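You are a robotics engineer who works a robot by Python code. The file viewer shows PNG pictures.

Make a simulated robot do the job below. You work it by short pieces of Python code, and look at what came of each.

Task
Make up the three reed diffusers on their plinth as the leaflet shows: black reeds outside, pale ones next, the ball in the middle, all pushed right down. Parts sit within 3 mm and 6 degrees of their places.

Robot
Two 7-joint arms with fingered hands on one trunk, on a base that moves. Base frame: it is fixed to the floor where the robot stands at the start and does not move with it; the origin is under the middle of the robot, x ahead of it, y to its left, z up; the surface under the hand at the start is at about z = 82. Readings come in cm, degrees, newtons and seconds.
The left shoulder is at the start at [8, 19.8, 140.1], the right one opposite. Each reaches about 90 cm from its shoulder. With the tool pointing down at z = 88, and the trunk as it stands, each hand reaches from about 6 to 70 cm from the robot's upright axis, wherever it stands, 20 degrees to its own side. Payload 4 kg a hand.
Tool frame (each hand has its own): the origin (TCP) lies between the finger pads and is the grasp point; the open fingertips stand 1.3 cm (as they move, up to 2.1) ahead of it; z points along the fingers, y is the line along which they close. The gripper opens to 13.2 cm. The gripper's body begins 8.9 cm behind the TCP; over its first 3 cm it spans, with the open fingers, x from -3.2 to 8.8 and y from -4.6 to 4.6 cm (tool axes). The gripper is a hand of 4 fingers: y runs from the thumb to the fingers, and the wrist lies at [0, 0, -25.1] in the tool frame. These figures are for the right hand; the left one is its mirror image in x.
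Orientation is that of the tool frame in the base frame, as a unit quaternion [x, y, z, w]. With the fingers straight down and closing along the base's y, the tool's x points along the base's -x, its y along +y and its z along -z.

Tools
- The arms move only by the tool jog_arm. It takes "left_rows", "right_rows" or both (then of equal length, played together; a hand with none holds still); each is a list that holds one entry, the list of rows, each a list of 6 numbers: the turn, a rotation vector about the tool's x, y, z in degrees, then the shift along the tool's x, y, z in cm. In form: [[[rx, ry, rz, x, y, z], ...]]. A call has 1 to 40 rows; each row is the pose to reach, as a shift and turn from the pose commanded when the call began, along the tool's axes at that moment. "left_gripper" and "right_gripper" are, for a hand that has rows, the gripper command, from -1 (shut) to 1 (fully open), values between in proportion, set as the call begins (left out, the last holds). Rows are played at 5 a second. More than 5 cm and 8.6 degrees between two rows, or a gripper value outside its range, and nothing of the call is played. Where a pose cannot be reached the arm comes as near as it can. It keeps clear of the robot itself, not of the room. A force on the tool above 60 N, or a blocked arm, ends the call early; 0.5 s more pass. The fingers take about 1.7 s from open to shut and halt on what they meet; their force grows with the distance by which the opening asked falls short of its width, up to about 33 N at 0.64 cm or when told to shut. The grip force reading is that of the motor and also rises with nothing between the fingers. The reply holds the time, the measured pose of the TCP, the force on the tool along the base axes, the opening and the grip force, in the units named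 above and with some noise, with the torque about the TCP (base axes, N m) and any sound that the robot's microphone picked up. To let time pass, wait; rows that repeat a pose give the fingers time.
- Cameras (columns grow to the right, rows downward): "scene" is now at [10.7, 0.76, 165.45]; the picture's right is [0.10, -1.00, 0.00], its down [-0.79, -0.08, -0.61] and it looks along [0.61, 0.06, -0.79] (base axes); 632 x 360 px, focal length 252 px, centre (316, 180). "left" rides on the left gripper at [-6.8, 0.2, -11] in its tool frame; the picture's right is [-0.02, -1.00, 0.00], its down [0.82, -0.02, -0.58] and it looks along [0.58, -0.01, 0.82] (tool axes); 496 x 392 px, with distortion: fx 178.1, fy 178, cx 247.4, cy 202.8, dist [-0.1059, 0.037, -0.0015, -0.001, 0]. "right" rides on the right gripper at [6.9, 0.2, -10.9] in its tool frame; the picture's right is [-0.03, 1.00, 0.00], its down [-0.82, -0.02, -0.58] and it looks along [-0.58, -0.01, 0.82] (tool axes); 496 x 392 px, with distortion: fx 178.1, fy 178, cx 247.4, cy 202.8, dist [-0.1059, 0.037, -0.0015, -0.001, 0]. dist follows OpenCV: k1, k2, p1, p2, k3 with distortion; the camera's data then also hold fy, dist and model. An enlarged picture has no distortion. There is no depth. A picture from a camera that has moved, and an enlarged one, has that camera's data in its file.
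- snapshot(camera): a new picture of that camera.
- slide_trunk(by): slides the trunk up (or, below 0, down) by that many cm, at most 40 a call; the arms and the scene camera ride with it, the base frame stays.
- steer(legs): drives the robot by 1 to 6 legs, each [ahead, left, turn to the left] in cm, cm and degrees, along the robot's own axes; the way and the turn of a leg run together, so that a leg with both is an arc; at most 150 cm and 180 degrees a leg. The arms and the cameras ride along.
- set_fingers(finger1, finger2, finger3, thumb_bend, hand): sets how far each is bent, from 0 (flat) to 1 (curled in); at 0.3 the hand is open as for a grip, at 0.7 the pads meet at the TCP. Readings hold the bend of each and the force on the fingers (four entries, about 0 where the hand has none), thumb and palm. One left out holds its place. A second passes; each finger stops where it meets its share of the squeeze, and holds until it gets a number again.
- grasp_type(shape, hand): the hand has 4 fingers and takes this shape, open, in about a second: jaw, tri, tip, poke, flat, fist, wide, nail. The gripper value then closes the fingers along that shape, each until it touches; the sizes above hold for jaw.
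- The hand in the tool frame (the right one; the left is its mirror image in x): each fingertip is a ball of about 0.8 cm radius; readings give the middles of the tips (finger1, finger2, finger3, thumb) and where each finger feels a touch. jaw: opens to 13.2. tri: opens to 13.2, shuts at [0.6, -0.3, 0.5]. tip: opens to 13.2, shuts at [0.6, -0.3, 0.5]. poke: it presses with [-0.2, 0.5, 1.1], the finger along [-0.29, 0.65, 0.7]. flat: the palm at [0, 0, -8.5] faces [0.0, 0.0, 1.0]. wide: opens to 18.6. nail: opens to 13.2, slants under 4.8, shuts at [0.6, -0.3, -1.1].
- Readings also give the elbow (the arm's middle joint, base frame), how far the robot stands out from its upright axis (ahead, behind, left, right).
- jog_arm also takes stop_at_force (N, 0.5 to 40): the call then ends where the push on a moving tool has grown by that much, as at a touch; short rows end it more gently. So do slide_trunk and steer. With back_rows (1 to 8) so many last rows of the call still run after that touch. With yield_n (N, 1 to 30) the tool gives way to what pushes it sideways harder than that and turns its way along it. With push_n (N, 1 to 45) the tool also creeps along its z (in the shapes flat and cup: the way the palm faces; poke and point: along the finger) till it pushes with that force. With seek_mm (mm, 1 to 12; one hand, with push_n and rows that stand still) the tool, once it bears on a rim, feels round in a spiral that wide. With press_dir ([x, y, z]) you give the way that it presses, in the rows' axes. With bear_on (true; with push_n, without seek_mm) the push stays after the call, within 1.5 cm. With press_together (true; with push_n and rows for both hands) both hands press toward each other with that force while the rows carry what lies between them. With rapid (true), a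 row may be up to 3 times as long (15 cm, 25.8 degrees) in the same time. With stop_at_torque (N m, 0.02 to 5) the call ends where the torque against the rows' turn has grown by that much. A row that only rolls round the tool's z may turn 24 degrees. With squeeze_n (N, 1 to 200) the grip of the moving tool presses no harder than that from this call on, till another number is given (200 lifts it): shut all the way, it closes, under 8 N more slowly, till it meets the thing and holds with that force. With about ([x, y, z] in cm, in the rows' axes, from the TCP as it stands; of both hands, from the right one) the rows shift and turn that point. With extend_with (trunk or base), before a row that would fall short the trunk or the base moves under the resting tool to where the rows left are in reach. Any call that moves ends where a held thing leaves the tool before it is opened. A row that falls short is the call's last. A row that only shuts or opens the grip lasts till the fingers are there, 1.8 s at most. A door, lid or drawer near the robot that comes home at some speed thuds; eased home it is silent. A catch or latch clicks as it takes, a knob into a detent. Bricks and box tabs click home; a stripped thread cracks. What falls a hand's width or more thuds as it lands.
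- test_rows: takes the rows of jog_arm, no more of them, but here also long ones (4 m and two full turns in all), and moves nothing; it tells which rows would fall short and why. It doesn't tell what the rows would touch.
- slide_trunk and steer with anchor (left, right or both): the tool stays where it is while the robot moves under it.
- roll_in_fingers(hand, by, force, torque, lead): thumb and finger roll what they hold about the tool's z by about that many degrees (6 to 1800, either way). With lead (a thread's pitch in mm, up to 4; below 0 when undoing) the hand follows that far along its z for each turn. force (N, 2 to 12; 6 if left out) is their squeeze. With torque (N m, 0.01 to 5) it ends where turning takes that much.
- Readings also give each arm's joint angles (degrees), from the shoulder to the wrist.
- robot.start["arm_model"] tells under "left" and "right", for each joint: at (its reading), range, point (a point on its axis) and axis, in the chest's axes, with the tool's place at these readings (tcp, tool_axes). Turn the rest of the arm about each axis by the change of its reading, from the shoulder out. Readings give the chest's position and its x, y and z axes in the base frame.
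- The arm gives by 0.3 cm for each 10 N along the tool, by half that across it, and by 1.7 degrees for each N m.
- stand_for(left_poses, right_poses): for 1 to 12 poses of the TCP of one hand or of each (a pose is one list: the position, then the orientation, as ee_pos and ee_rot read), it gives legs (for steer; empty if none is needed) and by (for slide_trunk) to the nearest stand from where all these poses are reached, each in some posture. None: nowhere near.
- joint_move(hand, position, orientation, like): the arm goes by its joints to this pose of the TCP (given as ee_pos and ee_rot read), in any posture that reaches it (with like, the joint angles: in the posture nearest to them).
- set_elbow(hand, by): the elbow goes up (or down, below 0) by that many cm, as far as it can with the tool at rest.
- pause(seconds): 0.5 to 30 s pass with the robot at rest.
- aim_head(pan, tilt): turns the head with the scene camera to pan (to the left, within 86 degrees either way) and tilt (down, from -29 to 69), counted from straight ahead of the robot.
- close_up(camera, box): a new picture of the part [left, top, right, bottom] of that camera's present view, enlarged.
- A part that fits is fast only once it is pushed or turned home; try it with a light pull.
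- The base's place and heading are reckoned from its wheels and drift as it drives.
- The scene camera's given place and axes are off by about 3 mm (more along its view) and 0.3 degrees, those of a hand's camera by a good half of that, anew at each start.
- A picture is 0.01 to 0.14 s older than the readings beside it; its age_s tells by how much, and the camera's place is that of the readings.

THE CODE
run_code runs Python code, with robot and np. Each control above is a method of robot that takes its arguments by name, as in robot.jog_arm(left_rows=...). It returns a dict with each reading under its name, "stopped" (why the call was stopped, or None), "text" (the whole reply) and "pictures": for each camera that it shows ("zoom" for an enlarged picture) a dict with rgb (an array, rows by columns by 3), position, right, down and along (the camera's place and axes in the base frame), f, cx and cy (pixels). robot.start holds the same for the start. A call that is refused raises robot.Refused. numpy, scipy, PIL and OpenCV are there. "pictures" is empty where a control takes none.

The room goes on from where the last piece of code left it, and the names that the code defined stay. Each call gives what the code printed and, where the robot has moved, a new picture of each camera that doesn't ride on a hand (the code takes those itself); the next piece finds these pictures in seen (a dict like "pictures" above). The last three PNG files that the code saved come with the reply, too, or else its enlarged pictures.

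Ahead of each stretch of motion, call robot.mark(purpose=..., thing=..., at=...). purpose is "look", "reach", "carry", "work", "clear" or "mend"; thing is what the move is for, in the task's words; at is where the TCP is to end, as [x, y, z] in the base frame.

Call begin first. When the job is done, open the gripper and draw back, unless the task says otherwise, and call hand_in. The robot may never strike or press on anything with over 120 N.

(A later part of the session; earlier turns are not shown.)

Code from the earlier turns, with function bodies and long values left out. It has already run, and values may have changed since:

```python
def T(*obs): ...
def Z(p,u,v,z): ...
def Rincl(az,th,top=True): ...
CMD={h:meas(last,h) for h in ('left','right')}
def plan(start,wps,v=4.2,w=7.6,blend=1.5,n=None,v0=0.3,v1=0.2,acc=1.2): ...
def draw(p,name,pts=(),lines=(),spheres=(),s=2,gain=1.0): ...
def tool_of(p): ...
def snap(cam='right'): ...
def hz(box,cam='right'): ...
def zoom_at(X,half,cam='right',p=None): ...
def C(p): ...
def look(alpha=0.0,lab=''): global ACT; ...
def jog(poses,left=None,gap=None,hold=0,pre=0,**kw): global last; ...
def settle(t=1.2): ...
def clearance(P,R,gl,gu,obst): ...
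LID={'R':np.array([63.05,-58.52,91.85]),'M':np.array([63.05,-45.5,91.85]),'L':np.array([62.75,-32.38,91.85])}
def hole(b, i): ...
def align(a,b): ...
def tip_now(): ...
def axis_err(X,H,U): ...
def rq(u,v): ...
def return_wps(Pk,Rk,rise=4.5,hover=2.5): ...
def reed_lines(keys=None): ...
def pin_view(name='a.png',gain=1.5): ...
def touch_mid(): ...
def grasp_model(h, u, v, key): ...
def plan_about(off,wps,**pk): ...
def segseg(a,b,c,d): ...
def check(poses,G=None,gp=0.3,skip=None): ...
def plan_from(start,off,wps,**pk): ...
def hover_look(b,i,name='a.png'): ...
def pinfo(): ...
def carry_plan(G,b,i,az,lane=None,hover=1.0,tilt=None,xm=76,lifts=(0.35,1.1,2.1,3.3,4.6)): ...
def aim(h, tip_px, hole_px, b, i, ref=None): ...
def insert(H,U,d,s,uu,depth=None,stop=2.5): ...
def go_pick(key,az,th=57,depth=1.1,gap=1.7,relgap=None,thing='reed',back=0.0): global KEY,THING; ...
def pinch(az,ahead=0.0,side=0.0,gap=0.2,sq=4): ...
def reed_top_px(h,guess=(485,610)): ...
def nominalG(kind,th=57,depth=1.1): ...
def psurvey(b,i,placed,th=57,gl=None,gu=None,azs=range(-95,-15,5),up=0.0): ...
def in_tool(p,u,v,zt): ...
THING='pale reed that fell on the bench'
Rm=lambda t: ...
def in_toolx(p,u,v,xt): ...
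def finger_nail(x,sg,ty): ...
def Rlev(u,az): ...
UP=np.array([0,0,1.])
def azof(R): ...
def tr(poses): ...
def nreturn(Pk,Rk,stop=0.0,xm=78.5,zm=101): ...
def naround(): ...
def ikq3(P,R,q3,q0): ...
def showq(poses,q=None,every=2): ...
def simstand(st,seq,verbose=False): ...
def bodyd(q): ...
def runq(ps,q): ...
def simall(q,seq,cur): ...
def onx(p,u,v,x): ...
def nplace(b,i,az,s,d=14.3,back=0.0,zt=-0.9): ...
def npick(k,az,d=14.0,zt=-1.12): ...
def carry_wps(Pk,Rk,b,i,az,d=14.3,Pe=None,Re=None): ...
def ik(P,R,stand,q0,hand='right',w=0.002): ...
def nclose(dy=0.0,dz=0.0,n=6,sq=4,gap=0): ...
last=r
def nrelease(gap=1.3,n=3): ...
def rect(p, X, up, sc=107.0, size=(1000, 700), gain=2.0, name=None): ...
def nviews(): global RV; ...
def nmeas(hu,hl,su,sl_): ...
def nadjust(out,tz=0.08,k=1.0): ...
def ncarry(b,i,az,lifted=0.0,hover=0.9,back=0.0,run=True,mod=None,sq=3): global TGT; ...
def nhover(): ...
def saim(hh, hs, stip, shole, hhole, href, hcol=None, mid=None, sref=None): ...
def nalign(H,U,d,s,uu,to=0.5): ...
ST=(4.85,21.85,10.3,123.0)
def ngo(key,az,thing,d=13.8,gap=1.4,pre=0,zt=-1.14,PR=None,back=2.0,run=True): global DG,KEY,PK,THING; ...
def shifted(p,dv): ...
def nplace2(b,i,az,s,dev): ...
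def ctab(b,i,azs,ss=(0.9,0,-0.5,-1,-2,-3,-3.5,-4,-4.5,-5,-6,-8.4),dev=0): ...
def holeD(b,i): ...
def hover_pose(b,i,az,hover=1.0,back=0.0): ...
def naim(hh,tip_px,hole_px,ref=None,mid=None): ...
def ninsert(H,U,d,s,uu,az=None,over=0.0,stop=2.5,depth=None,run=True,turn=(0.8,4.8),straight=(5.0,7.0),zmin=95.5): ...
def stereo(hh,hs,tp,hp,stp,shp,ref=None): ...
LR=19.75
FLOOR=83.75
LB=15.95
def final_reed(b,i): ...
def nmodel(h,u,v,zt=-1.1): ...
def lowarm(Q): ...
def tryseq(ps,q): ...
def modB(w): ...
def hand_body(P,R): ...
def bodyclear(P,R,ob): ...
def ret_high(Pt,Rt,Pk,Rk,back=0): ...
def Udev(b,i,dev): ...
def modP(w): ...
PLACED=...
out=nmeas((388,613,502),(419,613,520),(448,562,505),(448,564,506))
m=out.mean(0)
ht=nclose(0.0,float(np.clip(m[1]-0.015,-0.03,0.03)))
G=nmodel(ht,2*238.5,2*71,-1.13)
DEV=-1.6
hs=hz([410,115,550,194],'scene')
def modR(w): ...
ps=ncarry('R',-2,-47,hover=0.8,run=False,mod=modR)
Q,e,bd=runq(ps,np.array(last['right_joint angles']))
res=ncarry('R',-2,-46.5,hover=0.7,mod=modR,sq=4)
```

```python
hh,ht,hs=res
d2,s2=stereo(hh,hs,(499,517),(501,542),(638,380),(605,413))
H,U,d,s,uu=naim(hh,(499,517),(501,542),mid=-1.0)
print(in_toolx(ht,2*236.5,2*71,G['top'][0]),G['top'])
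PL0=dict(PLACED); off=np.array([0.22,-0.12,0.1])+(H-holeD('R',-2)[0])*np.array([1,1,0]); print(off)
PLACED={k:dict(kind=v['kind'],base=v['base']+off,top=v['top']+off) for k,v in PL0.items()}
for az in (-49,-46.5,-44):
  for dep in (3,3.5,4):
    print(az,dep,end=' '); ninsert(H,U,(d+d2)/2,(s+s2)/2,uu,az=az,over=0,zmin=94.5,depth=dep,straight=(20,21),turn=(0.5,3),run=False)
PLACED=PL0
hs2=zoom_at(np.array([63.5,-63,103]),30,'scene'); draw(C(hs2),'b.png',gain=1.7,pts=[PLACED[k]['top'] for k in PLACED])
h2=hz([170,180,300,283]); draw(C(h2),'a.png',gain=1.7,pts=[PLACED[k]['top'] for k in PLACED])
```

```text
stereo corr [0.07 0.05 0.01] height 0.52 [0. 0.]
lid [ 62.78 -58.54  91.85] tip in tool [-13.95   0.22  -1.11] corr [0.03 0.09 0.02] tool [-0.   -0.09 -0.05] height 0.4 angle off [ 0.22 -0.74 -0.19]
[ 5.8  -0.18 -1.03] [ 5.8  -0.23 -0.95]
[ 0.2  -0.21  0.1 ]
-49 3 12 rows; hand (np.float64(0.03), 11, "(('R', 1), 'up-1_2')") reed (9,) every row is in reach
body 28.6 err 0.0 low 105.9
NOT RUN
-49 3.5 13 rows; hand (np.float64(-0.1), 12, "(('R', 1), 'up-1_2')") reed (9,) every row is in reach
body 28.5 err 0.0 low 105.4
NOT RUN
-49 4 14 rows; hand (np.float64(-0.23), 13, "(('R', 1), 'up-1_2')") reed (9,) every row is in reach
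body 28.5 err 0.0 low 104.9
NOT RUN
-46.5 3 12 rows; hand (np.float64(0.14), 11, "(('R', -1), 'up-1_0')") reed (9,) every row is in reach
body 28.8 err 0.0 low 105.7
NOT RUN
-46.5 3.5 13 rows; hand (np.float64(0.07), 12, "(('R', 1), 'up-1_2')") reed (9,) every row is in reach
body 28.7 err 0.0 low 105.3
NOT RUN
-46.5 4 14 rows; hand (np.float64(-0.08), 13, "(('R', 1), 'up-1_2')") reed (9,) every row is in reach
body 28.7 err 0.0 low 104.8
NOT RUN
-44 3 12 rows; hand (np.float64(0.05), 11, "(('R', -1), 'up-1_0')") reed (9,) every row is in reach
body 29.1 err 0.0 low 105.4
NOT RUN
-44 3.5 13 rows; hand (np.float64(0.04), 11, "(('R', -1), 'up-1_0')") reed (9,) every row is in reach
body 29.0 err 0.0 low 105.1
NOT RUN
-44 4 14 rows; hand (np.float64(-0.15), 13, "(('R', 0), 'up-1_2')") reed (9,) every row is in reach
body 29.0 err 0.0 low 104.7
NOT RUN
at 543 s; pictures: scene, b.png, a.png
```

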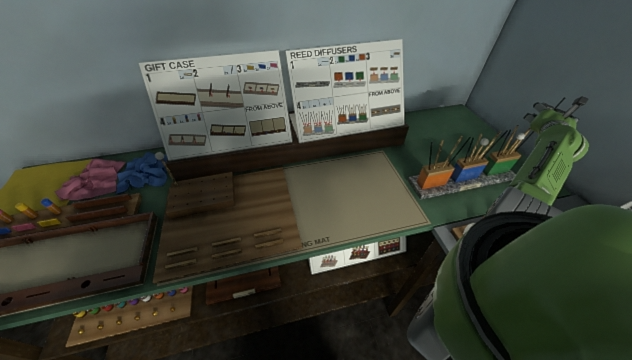

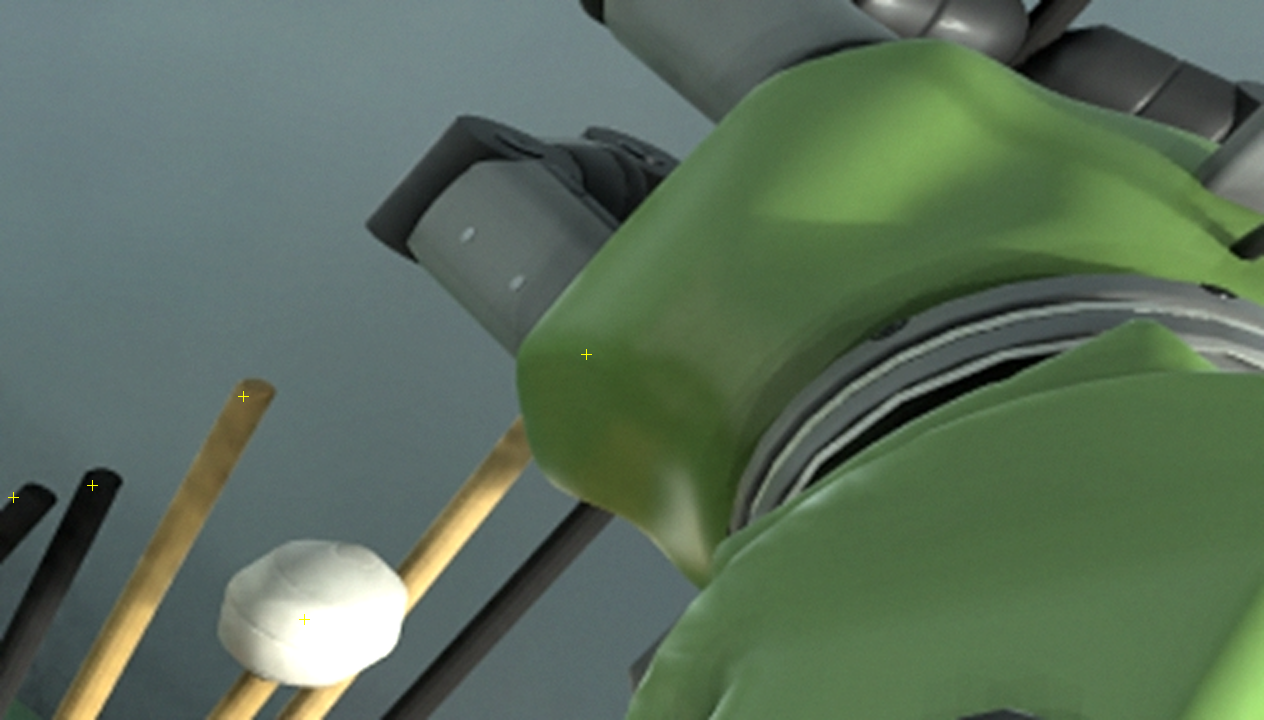

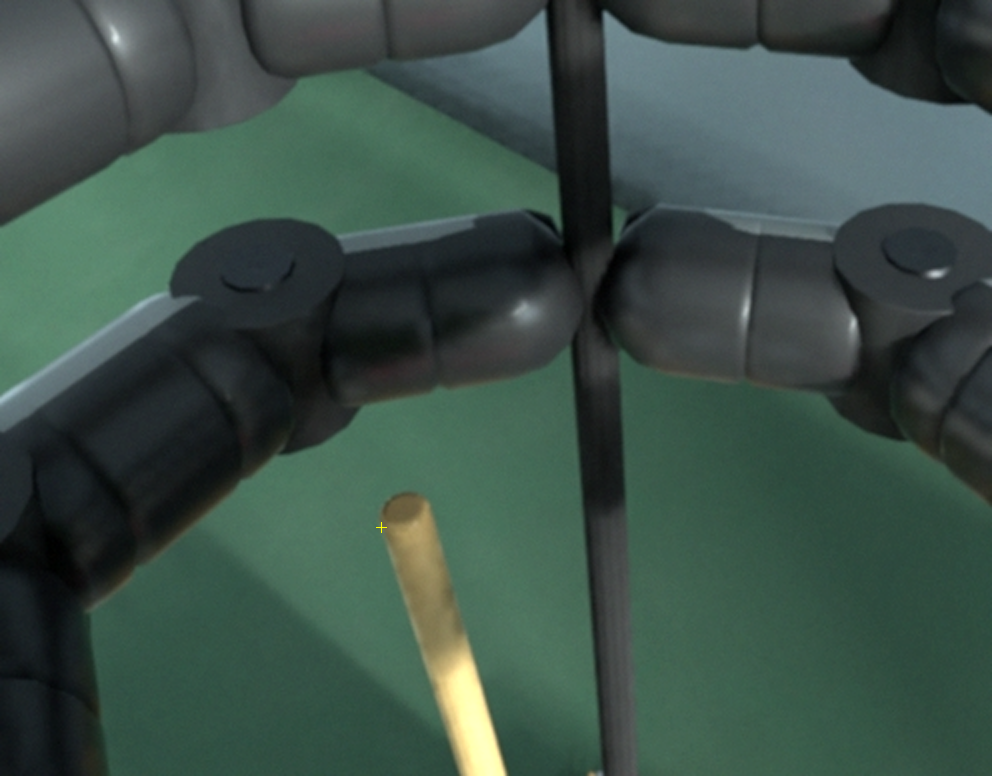

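```python
Hc=Z(C(hh),501,542,91.85)
X=Z(C(h2),406,509,103.3); print('R-1 top',X, 'tool',tool_of(h2)[0],tool_of(hh)[0],CMD['right'][0])
PLACED[('R',-1)]['top']=np.r_[X[:2]-(H-holeD('R',-2)[0])[:2],103.3]
PL0=dict(PLACED)
PLACED={k:dict(kind=v['kind'],base=v['base']+off,top=v['top']+off) for k,v in PL0.items()}
for az in (-49,-47.5,-46):
  for dep in (3,3.5):
    print(az,dep,end=' '); ninsert(H,U,(d+d2)/2,0.5,uu,az=az,over=0,zmin=94.5,depth=dep,straight=(20,21),turn=(-0.5,0.5),run=False)
PLACED=PL0
```

```text
R-1 top [ 63.4  -62.17 103.3 ] tool [ 63.96 -66.05 105.56] [ 63.96 -66.05 105.56] [ 64.19 -66.17 105.8 ]
-49 3 12 rows; hand (np.float64(0.02), 11, "(('R', 1), 'up-1_2')") reed (9,) every row is in reach
body 28.6 err 0.0 low 105.9
NOT RUN
-49 3.5 13 rows; hand (np.float64(-0.11), 12, "(('R', 1), 'up-1_2')") reed (9,) every row is in reach
body 28.5 err 0.0 low 105.4
NOT RUN
-47.5 3 12 rows; hand (np.float64(0.13), 9, "(('R', -1), 'up-1_0')") reed (9,) every row is in reach
body 28.7 err 0.0 low 105.8
NOT RUN
-47.5 3.5 13 rows; hand (np.float64(0.02), 12, "(('R', 1), 'up-1_2')") reed (9,) every row is in reach
body 28.6 err 0.0 low 105.3
NOT RUN
-46 3 12 rows; hand (np.float64(0.07), 11, "(('R', -1), 'up-1_0')") reed (9,) every row is in reach
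body 28.8 err 0.0 low 105.6
NOT RUN
-46 3.5 13 rows; hand (np.float64(0.07), 10, "(('R', -1), 'up-1_0')") reed (9,) every row is in reach
body 28.8 err 0.0 low 105.3
NOT RUN
at 543 s; pictures: scene
```

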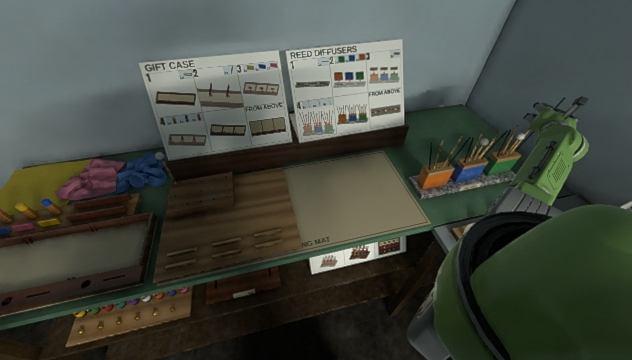

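```python
PLACED={k:dict(kind=v['kind'],base=v['base']+off,top=v['top']+off) for k,v in PL0.items()}
try: ht=ninsert(H,U,(d+d2)/2,0.5,uu,az=-46.7,over=0,zmin=94.5,depth=3.5,straight=(20,21),turn=(-0.5,0.5))
finally: PLACED=PL0
```

```text
13 rows; hand (np.float64(0.05), 12, "(('R', 1), 'up-1_2')") reed (9,) every row is in reach
body 28.7 err 0.0 low 105.3
t 546.5 rows 13 pos [ 63.86 -65.06 101.83] F [-0.6, -0.2, -0.1] gap 0.25 fing [2.6, 2.5, 2.1, 0.0, 3.0, 0.0] q [69, 44, 25, 25, 44, -22, 66] chest 122.78 
['stops so far: 2']
actual [ 63.65 -65.1  101.93] minus cmd [-0.29  0.12  0.01] [ 0.02  0.25 -0.23]
tip now [ 62.59 -61.02  88.59] top [ 63.24 -65.69 107.77]
tips [1.72, 0.78, -1.12] [1.9, -0.92, -1.25] ff [2.6, 2.5, 2.1, 0.0, 3.0, 0.0] grip 4.0 gap 0.25 ['right_touch: [[1.84, 0.17, -0.98], [-1.9, 0.32, -0.97], [-1.77, -0.27, -1.03], [1.93, -0.27, -1.11]]']
at 547 s; pictures: scene, b.png, a.png
```

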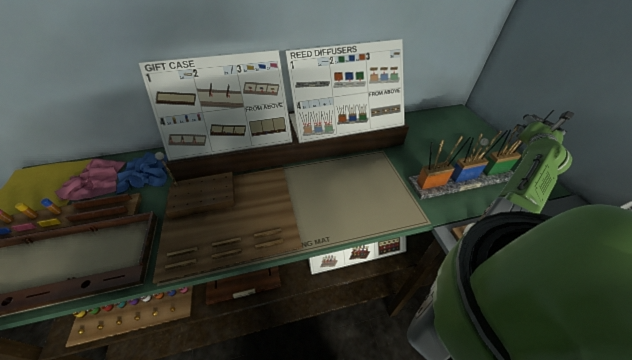

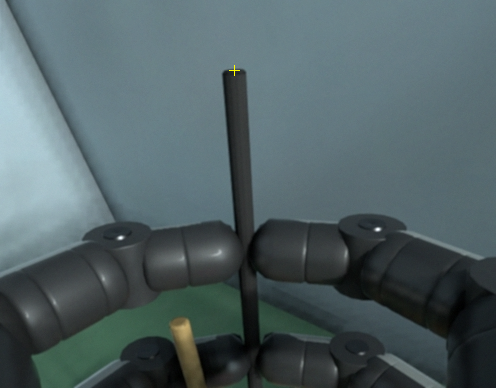

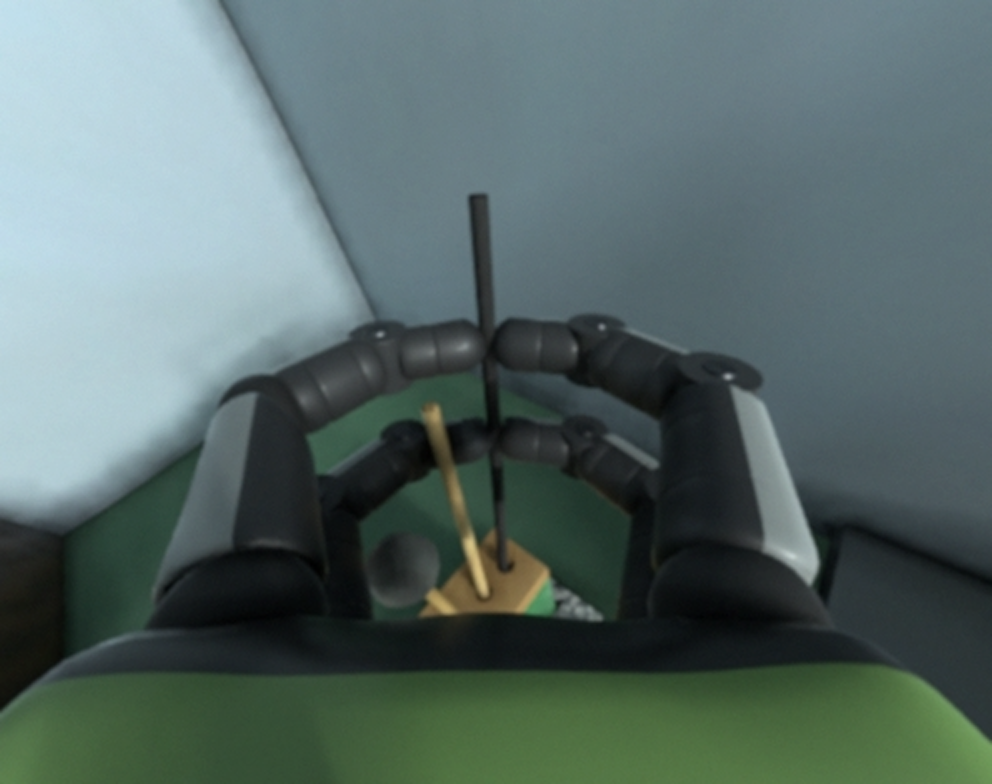

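```python
hs2=zoom_at(np.array([63.5,-60,101]),30,'scene'); draw(C(hs2),'c.png',gain=1.7,pts=[PLACED[k]['top'] for k in PLACED])
h=nrelease(gap=0.95,n=3)
h=snap(); draw(C(h),'a.png',gain=1.4,pts=[PLACED[('R',-2)]['top']])
```

```text
t 547.9 rows 3 pos [ 63.86 -65.07 101.85] F [0.1, 0.9, 0.0] gap 0.85 fing [0.0, 0.1, 0.0, 0.0, 0.0, 0.0] q [69, 44, 25, 25, 44, -22, 66] chest 122.79 
['stops so far: 2']
actual [ 63.65 -65.1  101.95] minus cmd [-0.29  0.12  0.03] [ 0.02  0.22 -0.23]
at 548 s; pictures: scene, c.png, b.png, a.png
```

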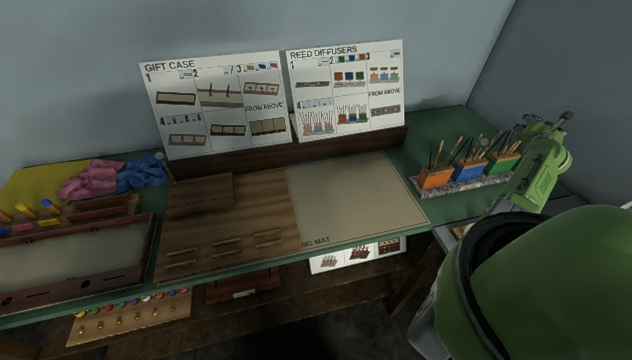

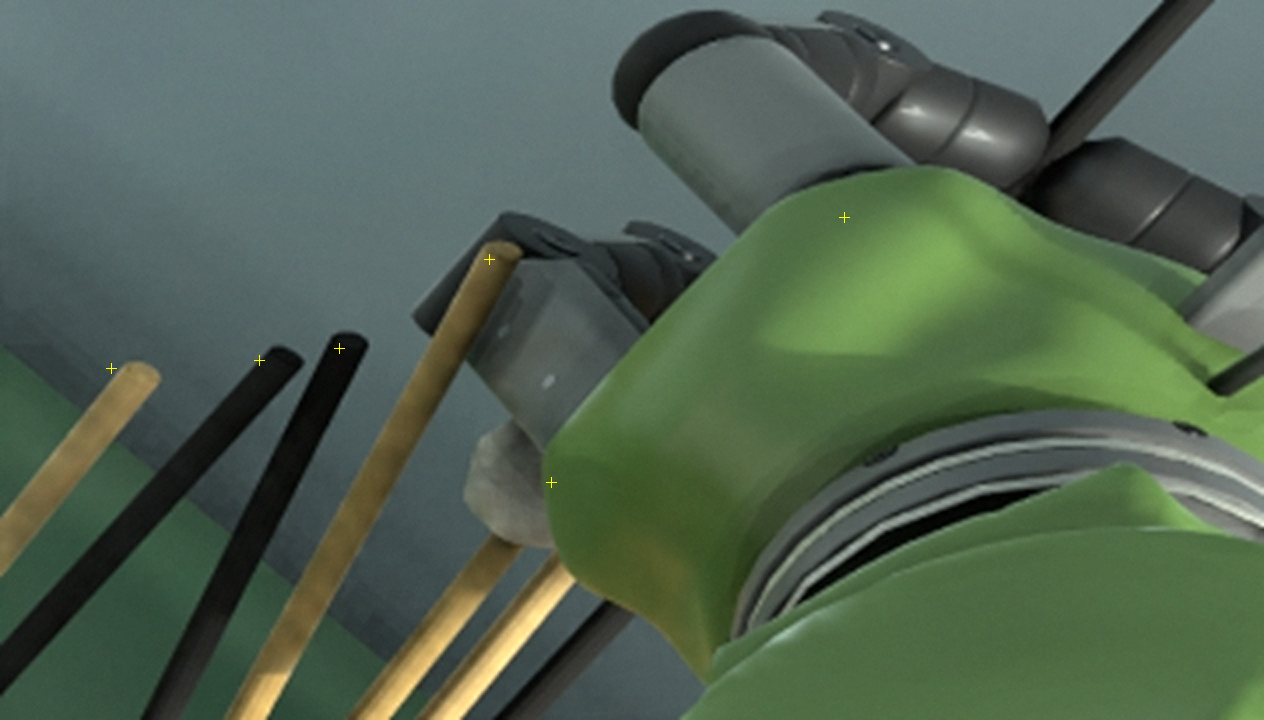

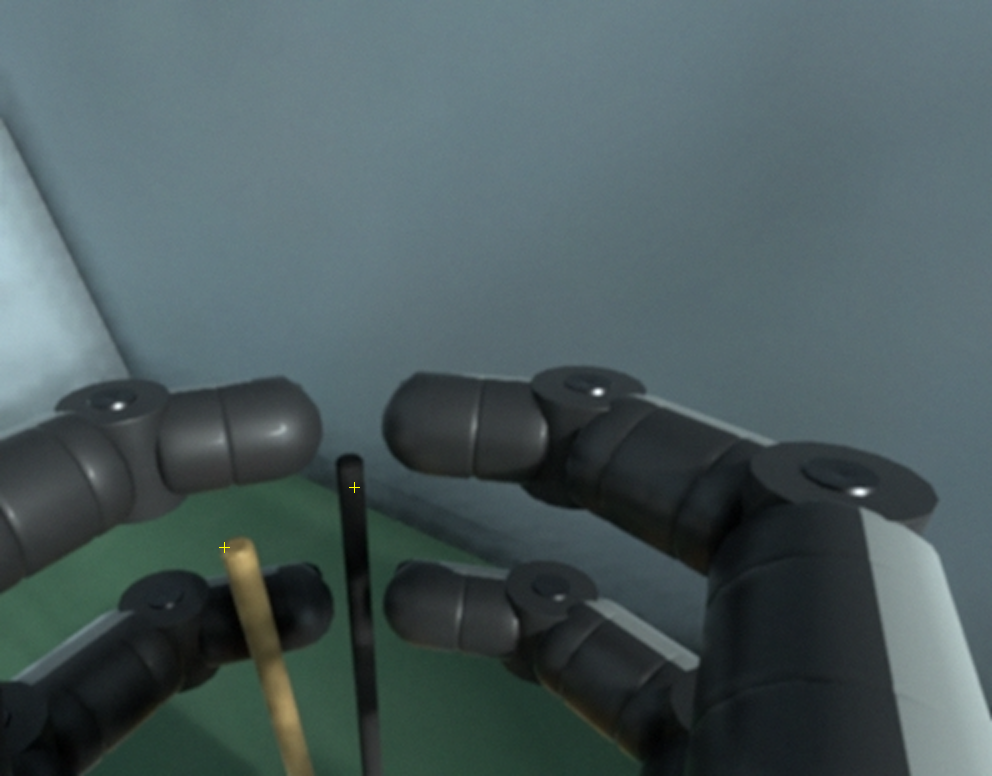

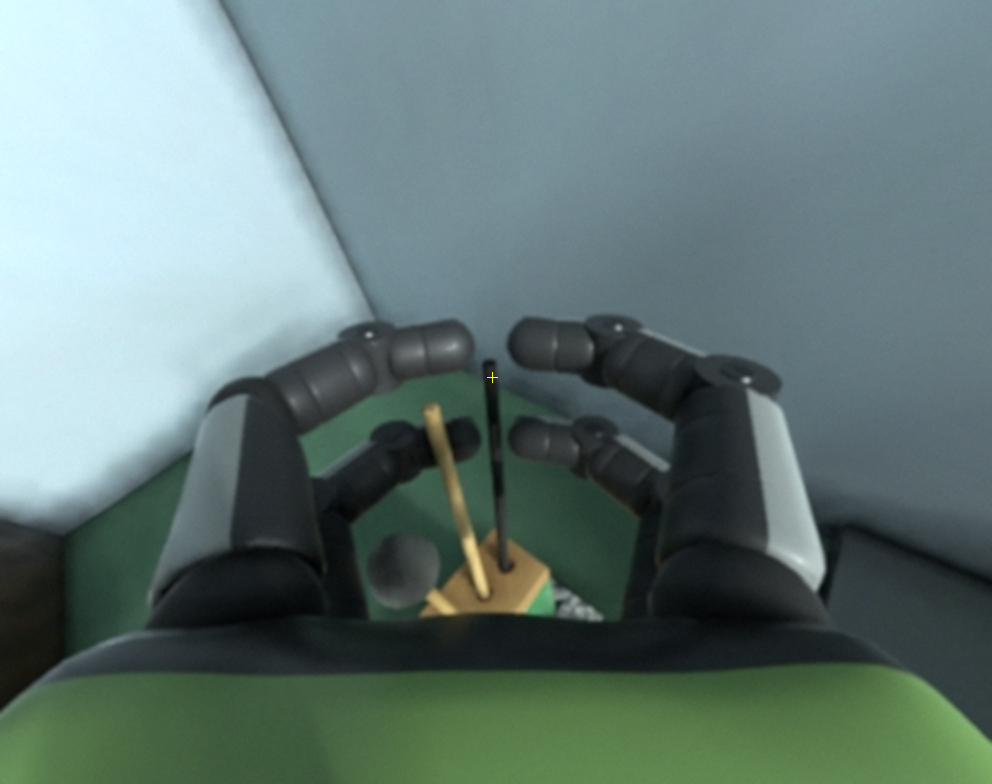

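```python
hA=hz([220,160,270,200]); draw(C(hA),'a.png',gain=2.2)
Pt,Rt=CMD['right']; Pu=Pt+Rt[:,0]*5.2+np.array([0,0,0.4])
ps=plan(CMD['right'],[(Pt+Rt[:,0]*3.5,Rt),(Pu,Rt)],v=2.0,v0=0.3,v1=0.5,acc=0.7,blend=0.5)
c=check(ps,None,0.95)
robot.mark(purpose='clear',thing=THING,at=Pu.tolist())
r=jog(ps); settle(); look(0,'up')
hB=hz([190,220,290,299]); draw(C(hB),'b.png',gain=1.8,pts=[PLACED[k]['top'] for k in PLACED])
hs2=zoom_at(np.array([63.5,-61,101]),30,'scene'); draw(C(hs2),'c.png',gain=1.7,pts=[PLACED[k]['top'] for k in PLACED])
```

```text
5 rows; hand (np.float64(0.06), 0, "(('R', 1), 'up-1_2')") reed (9,) every row is in reach
t 549.4 rows 5 pos [ 63.83 -66.43 107.23] F [0.3, -0.1, -1.5] gap 0.85 fing [0.0, 0.0, 0.0, 0.1, 0.1, 0.1] q [70, 48, 29, 21, 40, -26, 72] chest 122.78 
['stops so far: 2']
actual [ 63.67 -66.46 107.3 ] minus cmd [-0.31  0.03 -0.07] [ 0.05  0.12 -0.2 ]
at 549 s; pictures: scene, a.png, b.png, c.png
```

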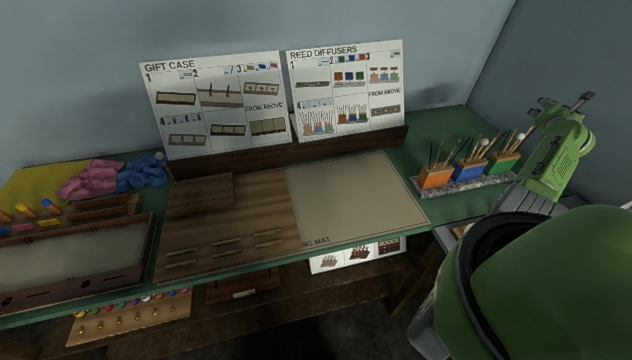

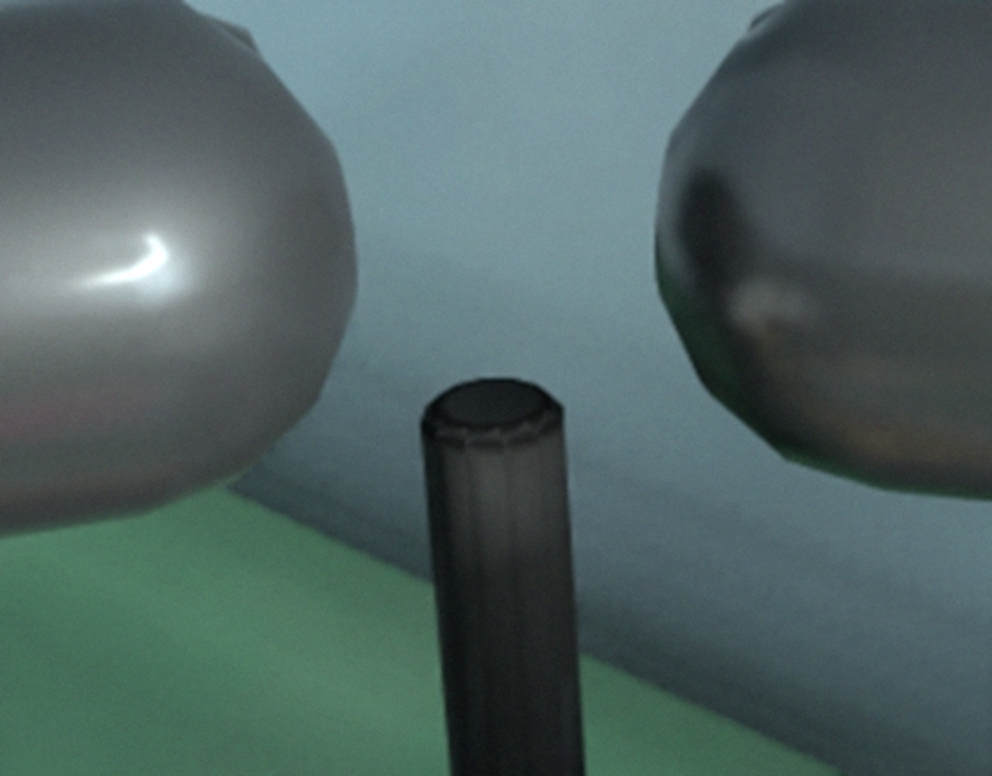

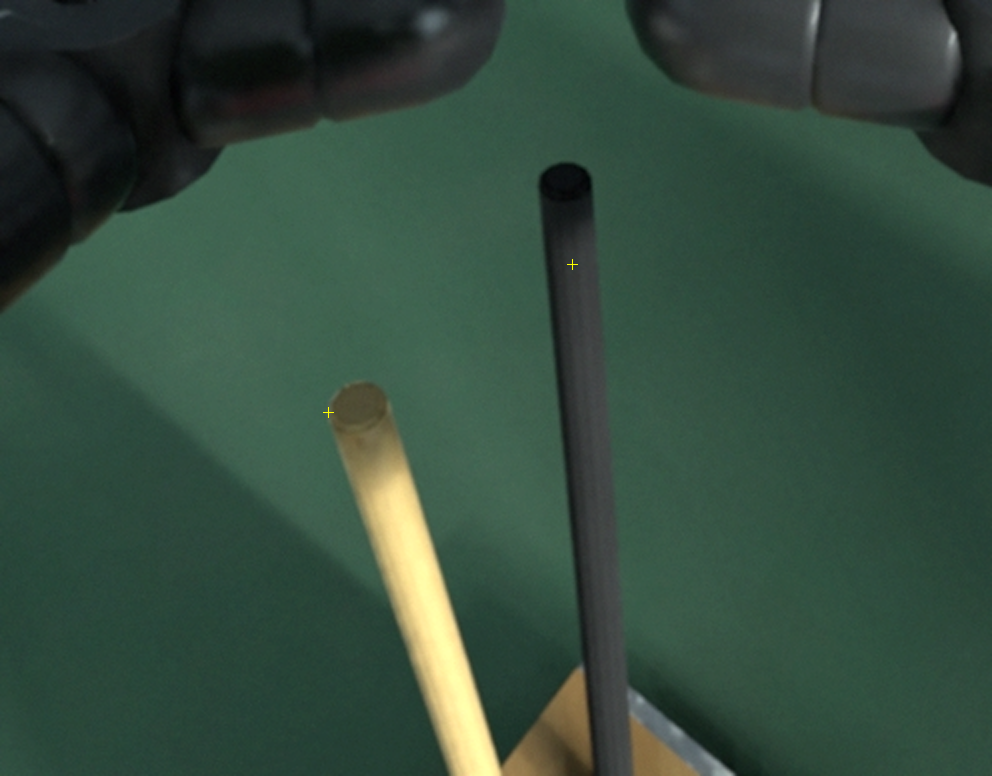

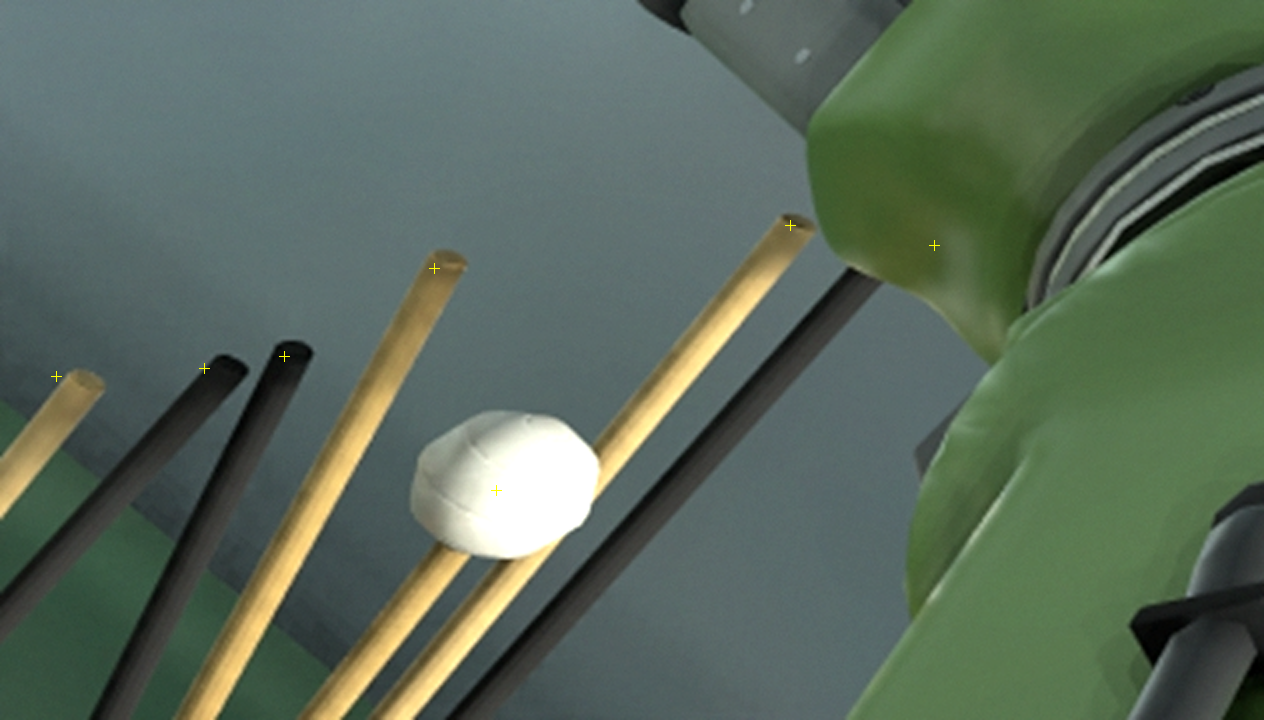

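```python
X,er=T((C(hA),492,402),(C(hB),566,181)); print(X,er)
def lean(b,i,X,Hm=None):
    H,U=hole(b,i); Hm=H-U*0.8 if Hm is None else Hm; u=X-Hm; l=np.linalg.norm(u); u/=l; L=LB if i==0 else LR
    base=X-u*L; print(b,i,'top',np.round(X,2),'off nominal %.1f deg'%np.degrees(np.arccos(u@U)),'fore-aft %.1f'%np.degrees(np.arcsin(u[0])),'side %.1f'%np.degrees(np.arctan2(u[1],u[2])),'foot z %.2f'%base[2])
lean('R',-2,X+np.array([0.02,0.09,0]))
print(Z(C(hA),492,402,102.9),Z(C(hB),566,181,102.9),Z(C(hB),359,405,103.3))
```

```text
[ 63.42 -64.92 102.95] [0.02 0.02]
R -2 top [ 63.44 -64.83 102.95] off nominal 4.4 deg fore-aft 3.0 side -15.3 foot z 83.92
[ 63.49 -64.95 102.9 ] [ 63.43 -64.95 102.9 ] [ 63.25 -62.28 103.3 ]
at 549 s; pictures: none, as the robot has not moved
```

```python
p0=snap('scene'); ZS={}
for b,n in zip('LMR','abc'):
    ZS[b]=zoom_at(LID[b]+np.array([0,0,5.6]),42 if b!='R' else 38,'scene',p=p0); draw(C(ZS[b]),n+'.png',gain=1.5)
```

```text
at 549 s; pictures: a.png, b.png, c.png
```

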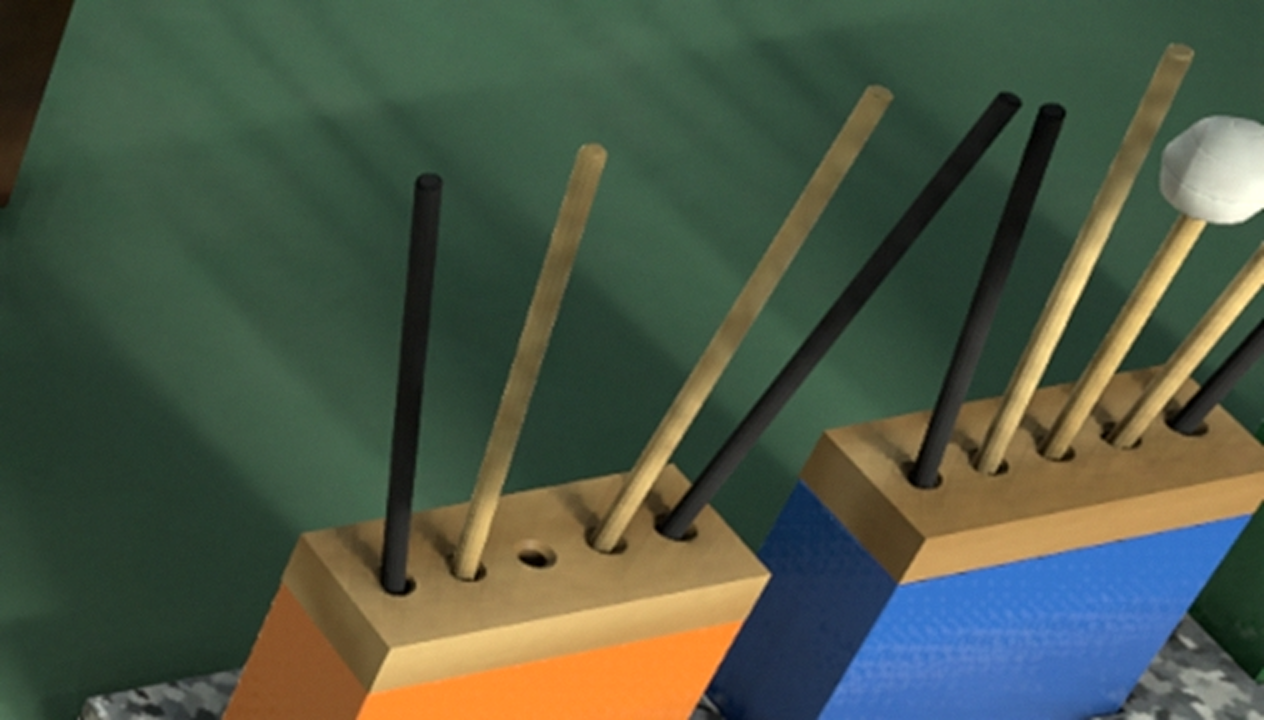

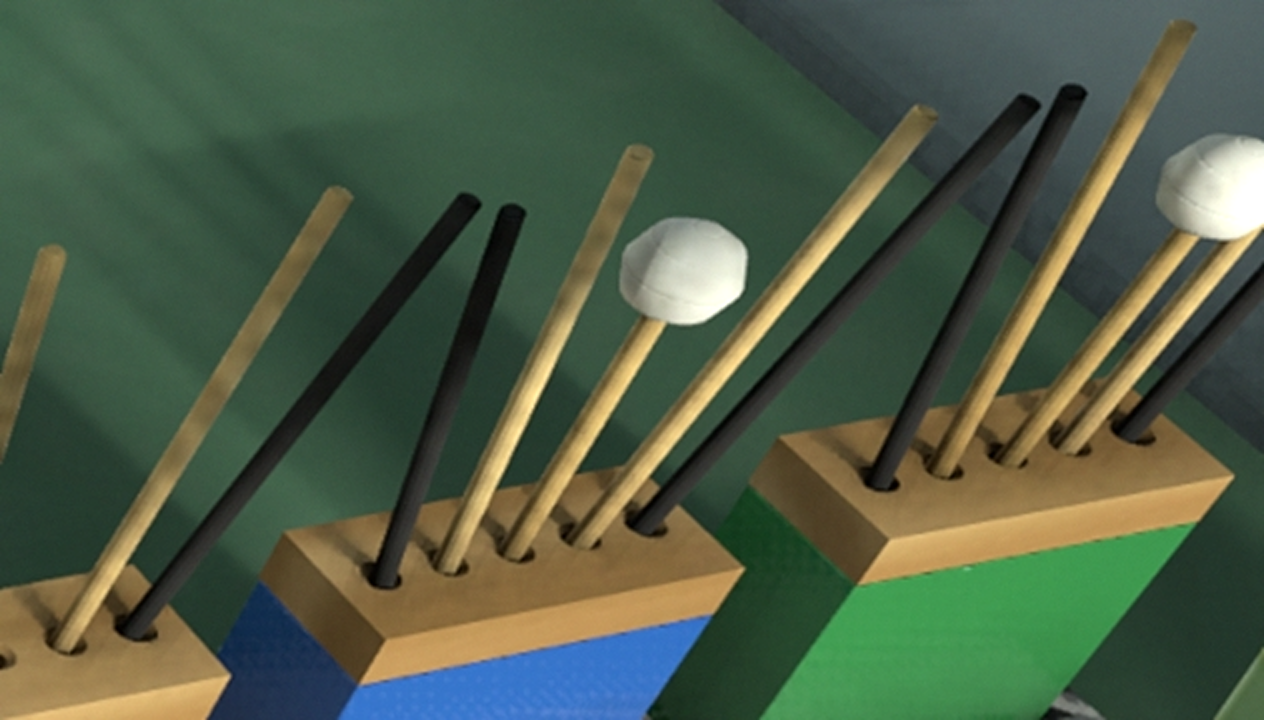

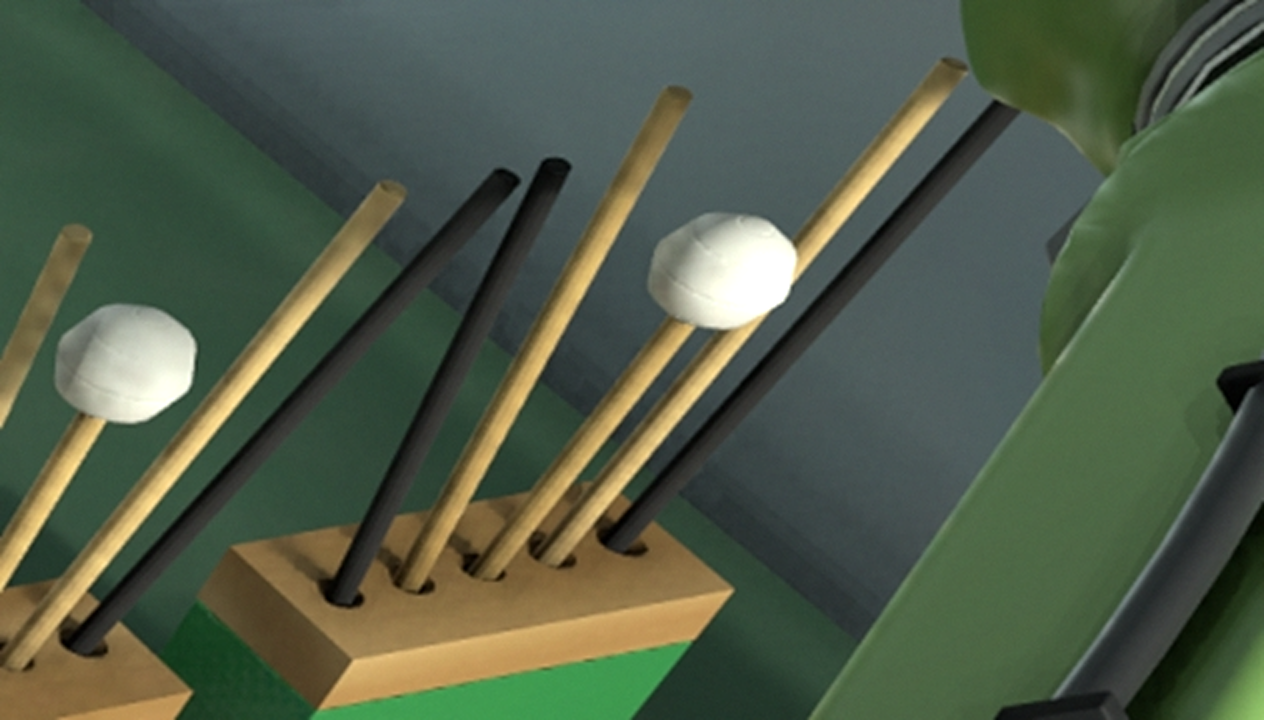

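```python
CR={'L':[(302,535),(390,648),(770,574)],'M':[(286,533),(386,640),(743,568)],'R':[(231,547),(354,659),(733,590)]}
TP={'L':{2:(428,181),1:(592,151),-1:(879,92),-2:(1009,99)},'M':{2:(512,211),1:(639,153),0:(683,271),-1:(924,113),-2:(1028,101)},'R':{2:(556,164),1:(678,93),0:(723,270),-1:(952,64)}}
def lidframe(p,cr):
    a,b_,c=[Z(C(p),u,v,91.85) for u,v in cr]; cen=(a+c)/2; e=(b_-c); print(' lid',np.round(cen,2),'size',round(np.linalg.norm(a-b_),2),round(np.linalg.norm(e),2),'az',round(np.degrees(np.arctan2(e[1],e[0])),1)); return cen
def reedstate(b,i,p,uv,cen,pr=True):
    H,U=hole(b,i); Hm=H-U*0.8-LID[b]+cen; L=LB if i==0 else LR; z=FLOOR+L*U[2]
    for it in range(6):
        X=Z(C(p),*uv,z); g=(X-Hm)*np.array([1,1,0]); piv=Hm+g/np.linalg.norm(g)*0.06; u=(X-piv)/np.linalg.norm(X-piv); z=FLOOR+0.2*np.hypot(u[0],u[1])+L*u[2]
    foot=X-u*L; f0=Hm-U*(Hm[2]-FLOOR)/U[2]
    if pr: print(b,i,'top',np.round(X-cen+LID[b],2),'angle off %.1f'%np.degrees(np.arccos(min(u@U,1))),'foot off',np.round((foot-f0)[:2],2),'|%.2f|'%np.linalg.norm((foot-f0)[:2]))
    return X-cen+LID[b]
TOP={}
for b in 'LMR':
    cen=lidframe(ZS[b],CR[b])
    for i,uv in TP[b].items(): TOP[(b,i)]=reedstate(b,i,ZS[b],uv,cen)
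```

```text
lid [ 62.53 -32.52  91.85] size 3.54 9.19 az 90.5
L 2 top [ 63.12 -26.07 102.83] angle off 4.5 foot off [-0.4  -0.37] |0.54|
L 1 top [ 62.68 -29.15 103.34] angle off 2.1 foot off [-0.1  -0.18] |0.21|
L -1 top [ 63.   -35.71 103.35] angle off 2.5 foot off [-0.24  0.13] |0.27|
L -2 top [ 62.54 -38.49 103.02] angle off 1.3 foot off [0.03 0.1 ] |0.10|
 lid [ 62.8  -45.68  91.85] size 3.54 9.18 az 90.9
M 2 top [ 62.11 -39.16 102.86] angle off 3.9 foot off [ 0.32 -0.33] |0.46|
M 1 top [ 62.64 -42.21 103.35] angle off 1.7 foot off [ 0.02 -0.15] |0.16|
M 0 top [ 62.75 -45.42  99.7 ] angle off 0.2 foot off [0.01 0.03] |0.03|
M -1 top [ 62.43 -48.71 103.36] angle off 1.9 foot off [0.16 0.11] |0.19|
M -2 top [ 62.71 -51.71 102.95] angle off 2.3 foot off [0.02 0.23] |0.23|
 lid [ 62.92 -58.74  91.85] size 3.54 9.14 az 89.7
R 2 top [ 62.66 -52.59 103.07] angle off 0.8 foot off [ 0.08 -0.  ] |0.08|
R 1 top [ 63.64 -55.93 103.43] angle off 4.1 foot off [-0.43  0.28] |0.52|
R 0 top [ 62.51 -58.55  99.7 ] angle off 1.7 foot off [0.14 0.05] |0.15|
R -1 top [ 63.38 -61.98 103.28] angle off 3.9 foot off [-0.32  0.31] |0.44|
at 549 s; pictures: none, as the robot has not moved
```

```python
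TOP[('R',-2)]=np.array([63.44,-64.83,102.9])
def setplaced():
    for k,X in TOP.items():
        H,U=hole(*k); Hm=H-U*0.8; u=(X-Hm)/np.linalg.norm(X-Hm); PLACED[k]=dict(kind='O' if k[1]==0 else 'R',base=Hm+u*0.8,top=X.copy())
setplaced()
def nomtop(k):
    H,U=hole(*k); return H+U*((LB if k[1]==0 else LR)-(H[2]-FLOOR)/U[2])
VC=np.array([-1.8,0,-1.1])
def hookposes(k,psi,th,eng=0.55,over=0.16,gap0=0.25,side=1,vc=VC,top=None):
    # side=+1: hook from beyond and pull; side=-1: push with the outer groove
    H,U=hole(*k); Hm=H-U*0.8; X0=TOP[k] if top is None else top; X1=nomtop(k); dv=(X1-X0)*np.array([1,1,0]); dv/=np.linalg.norm(dv); X1=X1+dv*over
    R=Rincl(psi,th,True); u1=(X1-Hm)/np.linalg.norm(X1-Hm)
    y=R[:,1]-u1*(R[:,1]@u1)*0.0; R=align(R[:,1],y/np.linalg.norm(y))@R
    def seat(X,g):
        u=(X-Hm)/np.linalg.norm(X-Hm); n=np.cross(u,R[:,1]); n/=np.linalg.norm(n); n*=np.sign(n@R[:,2]); return X-u*eng+side*n*(0.66+g)-R@vc
    A=seat(X0,gap0); B=seat(X1,0); Cc=seat(X1,0.55)
    return dict(R=R,up0=A+UP*(eng+1.5),A=A,B=B,C=Cc+UP*0.2,up1=Cc+UP*(eng+1.5))
def hookclear(k,hp):
    ob={j:v for j,v in PLACED.items() if j!=k and np.linalg.norm(v['top']-TOP[k])<22}; seq=[hp[n] for n in ('up0','A','B','C','up1')]; best=(9,)
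    for a,b_ in zip(seq[:-1],seq[1:]):
        for t in (0,0.5,1):
            c=clearance(a*(1-t)+b_*t,hp['R'],0.1,0.1,ob); best=min(best,(float(c[0]),str(c[1:])))
    return best
q=np.array(last['right_joint angles'])
for k,psis in ((('R',-1),(-62,-55,-48,-40)),(('R',-2),(-55,-48,-40)),(('R',1),(-48,-40,-30,-22)),(('L',-1),(-75,-65,-55,-45)),(('L',2),(20,30,40,50)),(('M',-2),(-90,-80,-70,-60))):
    dv=nomtop(k)-TOP[k]; print(k,'pull az',round(np.degrees(np.arctan2(-dv[1],-dv[0]))),'len',round(np.hypot(dv[0],dv[1]),2))
    for psi in psis:
        row=[]
        for th in (12,22,32):
            hp=hookposes(k,psi,th); c=hookclear(k,hp); qq,e=ik(hp['A'],hp['R'],ST,q); row.append((c[0],c[1][1:10],round(float(e),1)))
        print('  ',psi,row)
```

```text
('R', -1) pull az -49 len 0.88
   -62 [(-0.4, "('R', 1),", 0.0), (0.26, "('R', 1),", 0.0), (0.59, "('R', -2)", 0.0)]
   -55 [(-0.76, "('R', 1),", 0.0), (-0.06, "('R', 1),", 0.0), (0.5, "('R', -2)", 0.0)]
   -48 [(-1.02, "('R', 1),", 0.0), (-0.37, "('R', 1),", 0.0), (0.28, "('R', 1),", 0.0)]
   -40 [(-1.21, "('R', 1),", 0.0), (-0.65, "('R', 1),", 0.0), (-0.09, "('R', 1),", 0.0)]
('R', -2) pull az -47 len 0.95
   -55 [(0.01, "('R', 1),", 0.0), (0.59, "('R', -1)", 0.0), (0.61, "('R', -1)", 0.3)]
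   -48 [(0.34, "('R', -1)", 0.0), (0.35, "('R', -1)", 0.0), (0.37, "('R', -1)", 0.5)]
   -40 [(0.04, "('R', -1)", 0.0), (0.06, "('R', -1)", 0.0), (0.08, "('R', -1)", 1.0)]
('R', 1) pull az -22 len 0.91
   -48 [(-0.54, "('M', -1)", 0.0), (0.38, "('M', -1)", 0.0), (1.15, "('R', 2),", 0.0)]
   -40 [(-0.36, "('M', -1)", 0.0), (0.3, "('M', -1)", 0.0), (0.72, "('M', -2)", 0.0)]
   -30 [(-0.38, "('M', -2)", 0.0), (-0.12, "('M', -2)", 0.0), (0.2, "('M', -2)", 0.0)]
   -22 [(-0.74, "('M', -2)", 0.0), (-0.47, "('M', -2)", 0.0), (-0.17, "('M', -2)", 0.0)]
('L', -1) pull az -40 len 0.58
   -75 [(-0.13, "('L', 1),", 0.0), (0.58, "('L', -2)", 0.0), (0.58, "('L', -2)", 0.0)]
   -65 [(-0.01, "('L', 1),", 0.0), (0.45, "('L', -2)", 0.0), (0.45, "('L', -2)", 0.0)]
   -55 [(-0.62, "('L', 1),", 0.0), (0.22, "('L', 1),", 0.0), (0.24, "('L', -2)", 0.0)]
   -45 [(-0.94, "('L', 1),", 0.0), (-0.11, "('L', 1),", 0.0), (-0.04, "('L', -2)", 0.0)]
('L', 2) pull az 47 len 0.99
   20 [(-0.35, "('L', 1),", 0.0), (-0.33, "('L', 1),", 0.0), (-0.3, "('L', 1),", 0.0)]
   30 [(0.05, "('L', 1),", 0.0), (0.06, "('L', 1),", 0.0), (0.09, "('L', 1),", 0.0)]
   40 [(0.43, "('L', 1),", 0.0), (0.44, "('L', 1),", 0.0), (0.47, "('L', 1),", 0.0)]
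   50 [(0.79, "('L', -1)", 0.0), (0.81, "('L', 1),", 0.0), (0.83, "('L', 1),", 0.0)]
('M', -2) pull az -94 len 0.53
   -90 [(-0.89, "('M', 1),", 0.2), (-0.23, "('R', 2),", 0.0), (-0.23, "('R', 2),", 0.0)]
   -80 [(-0.76, "('M', 1),", 0.0), (-0.4, "('R', 2),", 0.0), (-0.4, "('R', 2),", 0.0)]
   -70 [(-0.67, "('M', 1),", 0.0), (-0.59, "('R', 2),", 0.0), (-0.59, "('R', 2),", 0.0)]
   -60 [(-0.8, "('R', 2),", 0.0), (-0.8, "('R', 2),", 0.0), (-0.8, "('R', 2),", 0.0)]
at 549 s; pictures: none, as the robot has not moved
```

```python
OFFR=np.array([-0.27,0.09,-0.03])-np.array([-0.02,-0.09,0])   # actual minus commanded, less the lid's seen offset
K=('R',-1); hp=hookposes(K,-56,29); print(hookclear(K,hp)); R=hp['R']
ps=plan(CMD['right'],[(hp['up0']-OFFR+UP*0.4,R),(hp['A']-OFFR,R)],v=2.5,w=5.5,blend=0.5,acc=0.7)
ps_act=[(P+OFFR,R_) for P,R_ in ps]; c=check(ps_act,None,0.1); Q,e,bd=runq(ps,np.array(last['right_joint angles'])); print(np.round(Q[-1]),e,bd,min(bodyclear(P,R_,PLACED) for P,R_ in ps_act))
if c[0]>0.1 and c[2]:
    robot.mark(purpose='reach',thing='pale reed',at=ps[-1][0].tolist())
    r=jog(ps,gap=0.1,hold=0); settle(); look(0,'hook'); pinfo()
    hA=hz([205,185,285,248]); draw(C(hA),'a.png',gain=2.0,pts=[PLACED[k]['top'] for k in PLACED])
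    hs2=zoom_at(np.array([63.5,-61,101]),30,'scene'); draw(C(hs2),'c.png',gain=1.7,pts=[PLACED[k]['top'] for k in PLACED])
```

```text
(0.45, "(('R', 1), 'up-1_2')")
9 rows; hand (np.float64(0.11), 7, "(('R', -1), 'up1_0')") reed (9,) every row is in reach
[ 64.  59.  29.   6.   6. -39. 104.] 0.0006056116431593144 29.46108591715049 (4.15, "('R', 2)")
t 551.4 rows 9 pos [ 64.93 -64.26 103.67] F [-0.1, -0.1, -0.4] gap 0.0 fing [0.0, 0.0, 0.1, 0.1, 0.0, 0.1] q [64, 55, 30, 12, 8, -43, 105] chest 122.4 
['stops so far: 2']
actual [ 64.91 -64.2  103.69] minus cmd [-0.22  0.14  0.03] [ 0.05 -0.12 -0.17]
tips [1.85, 0.6, -1.1] [1.88, -0.54, -1.15] ff [0.0, 0.0, 0.1, 0.1, 0.0, 0.1] grip 4.1 gap 0.0 []
at 551 s; pictures: scene, a.png, c.png
```

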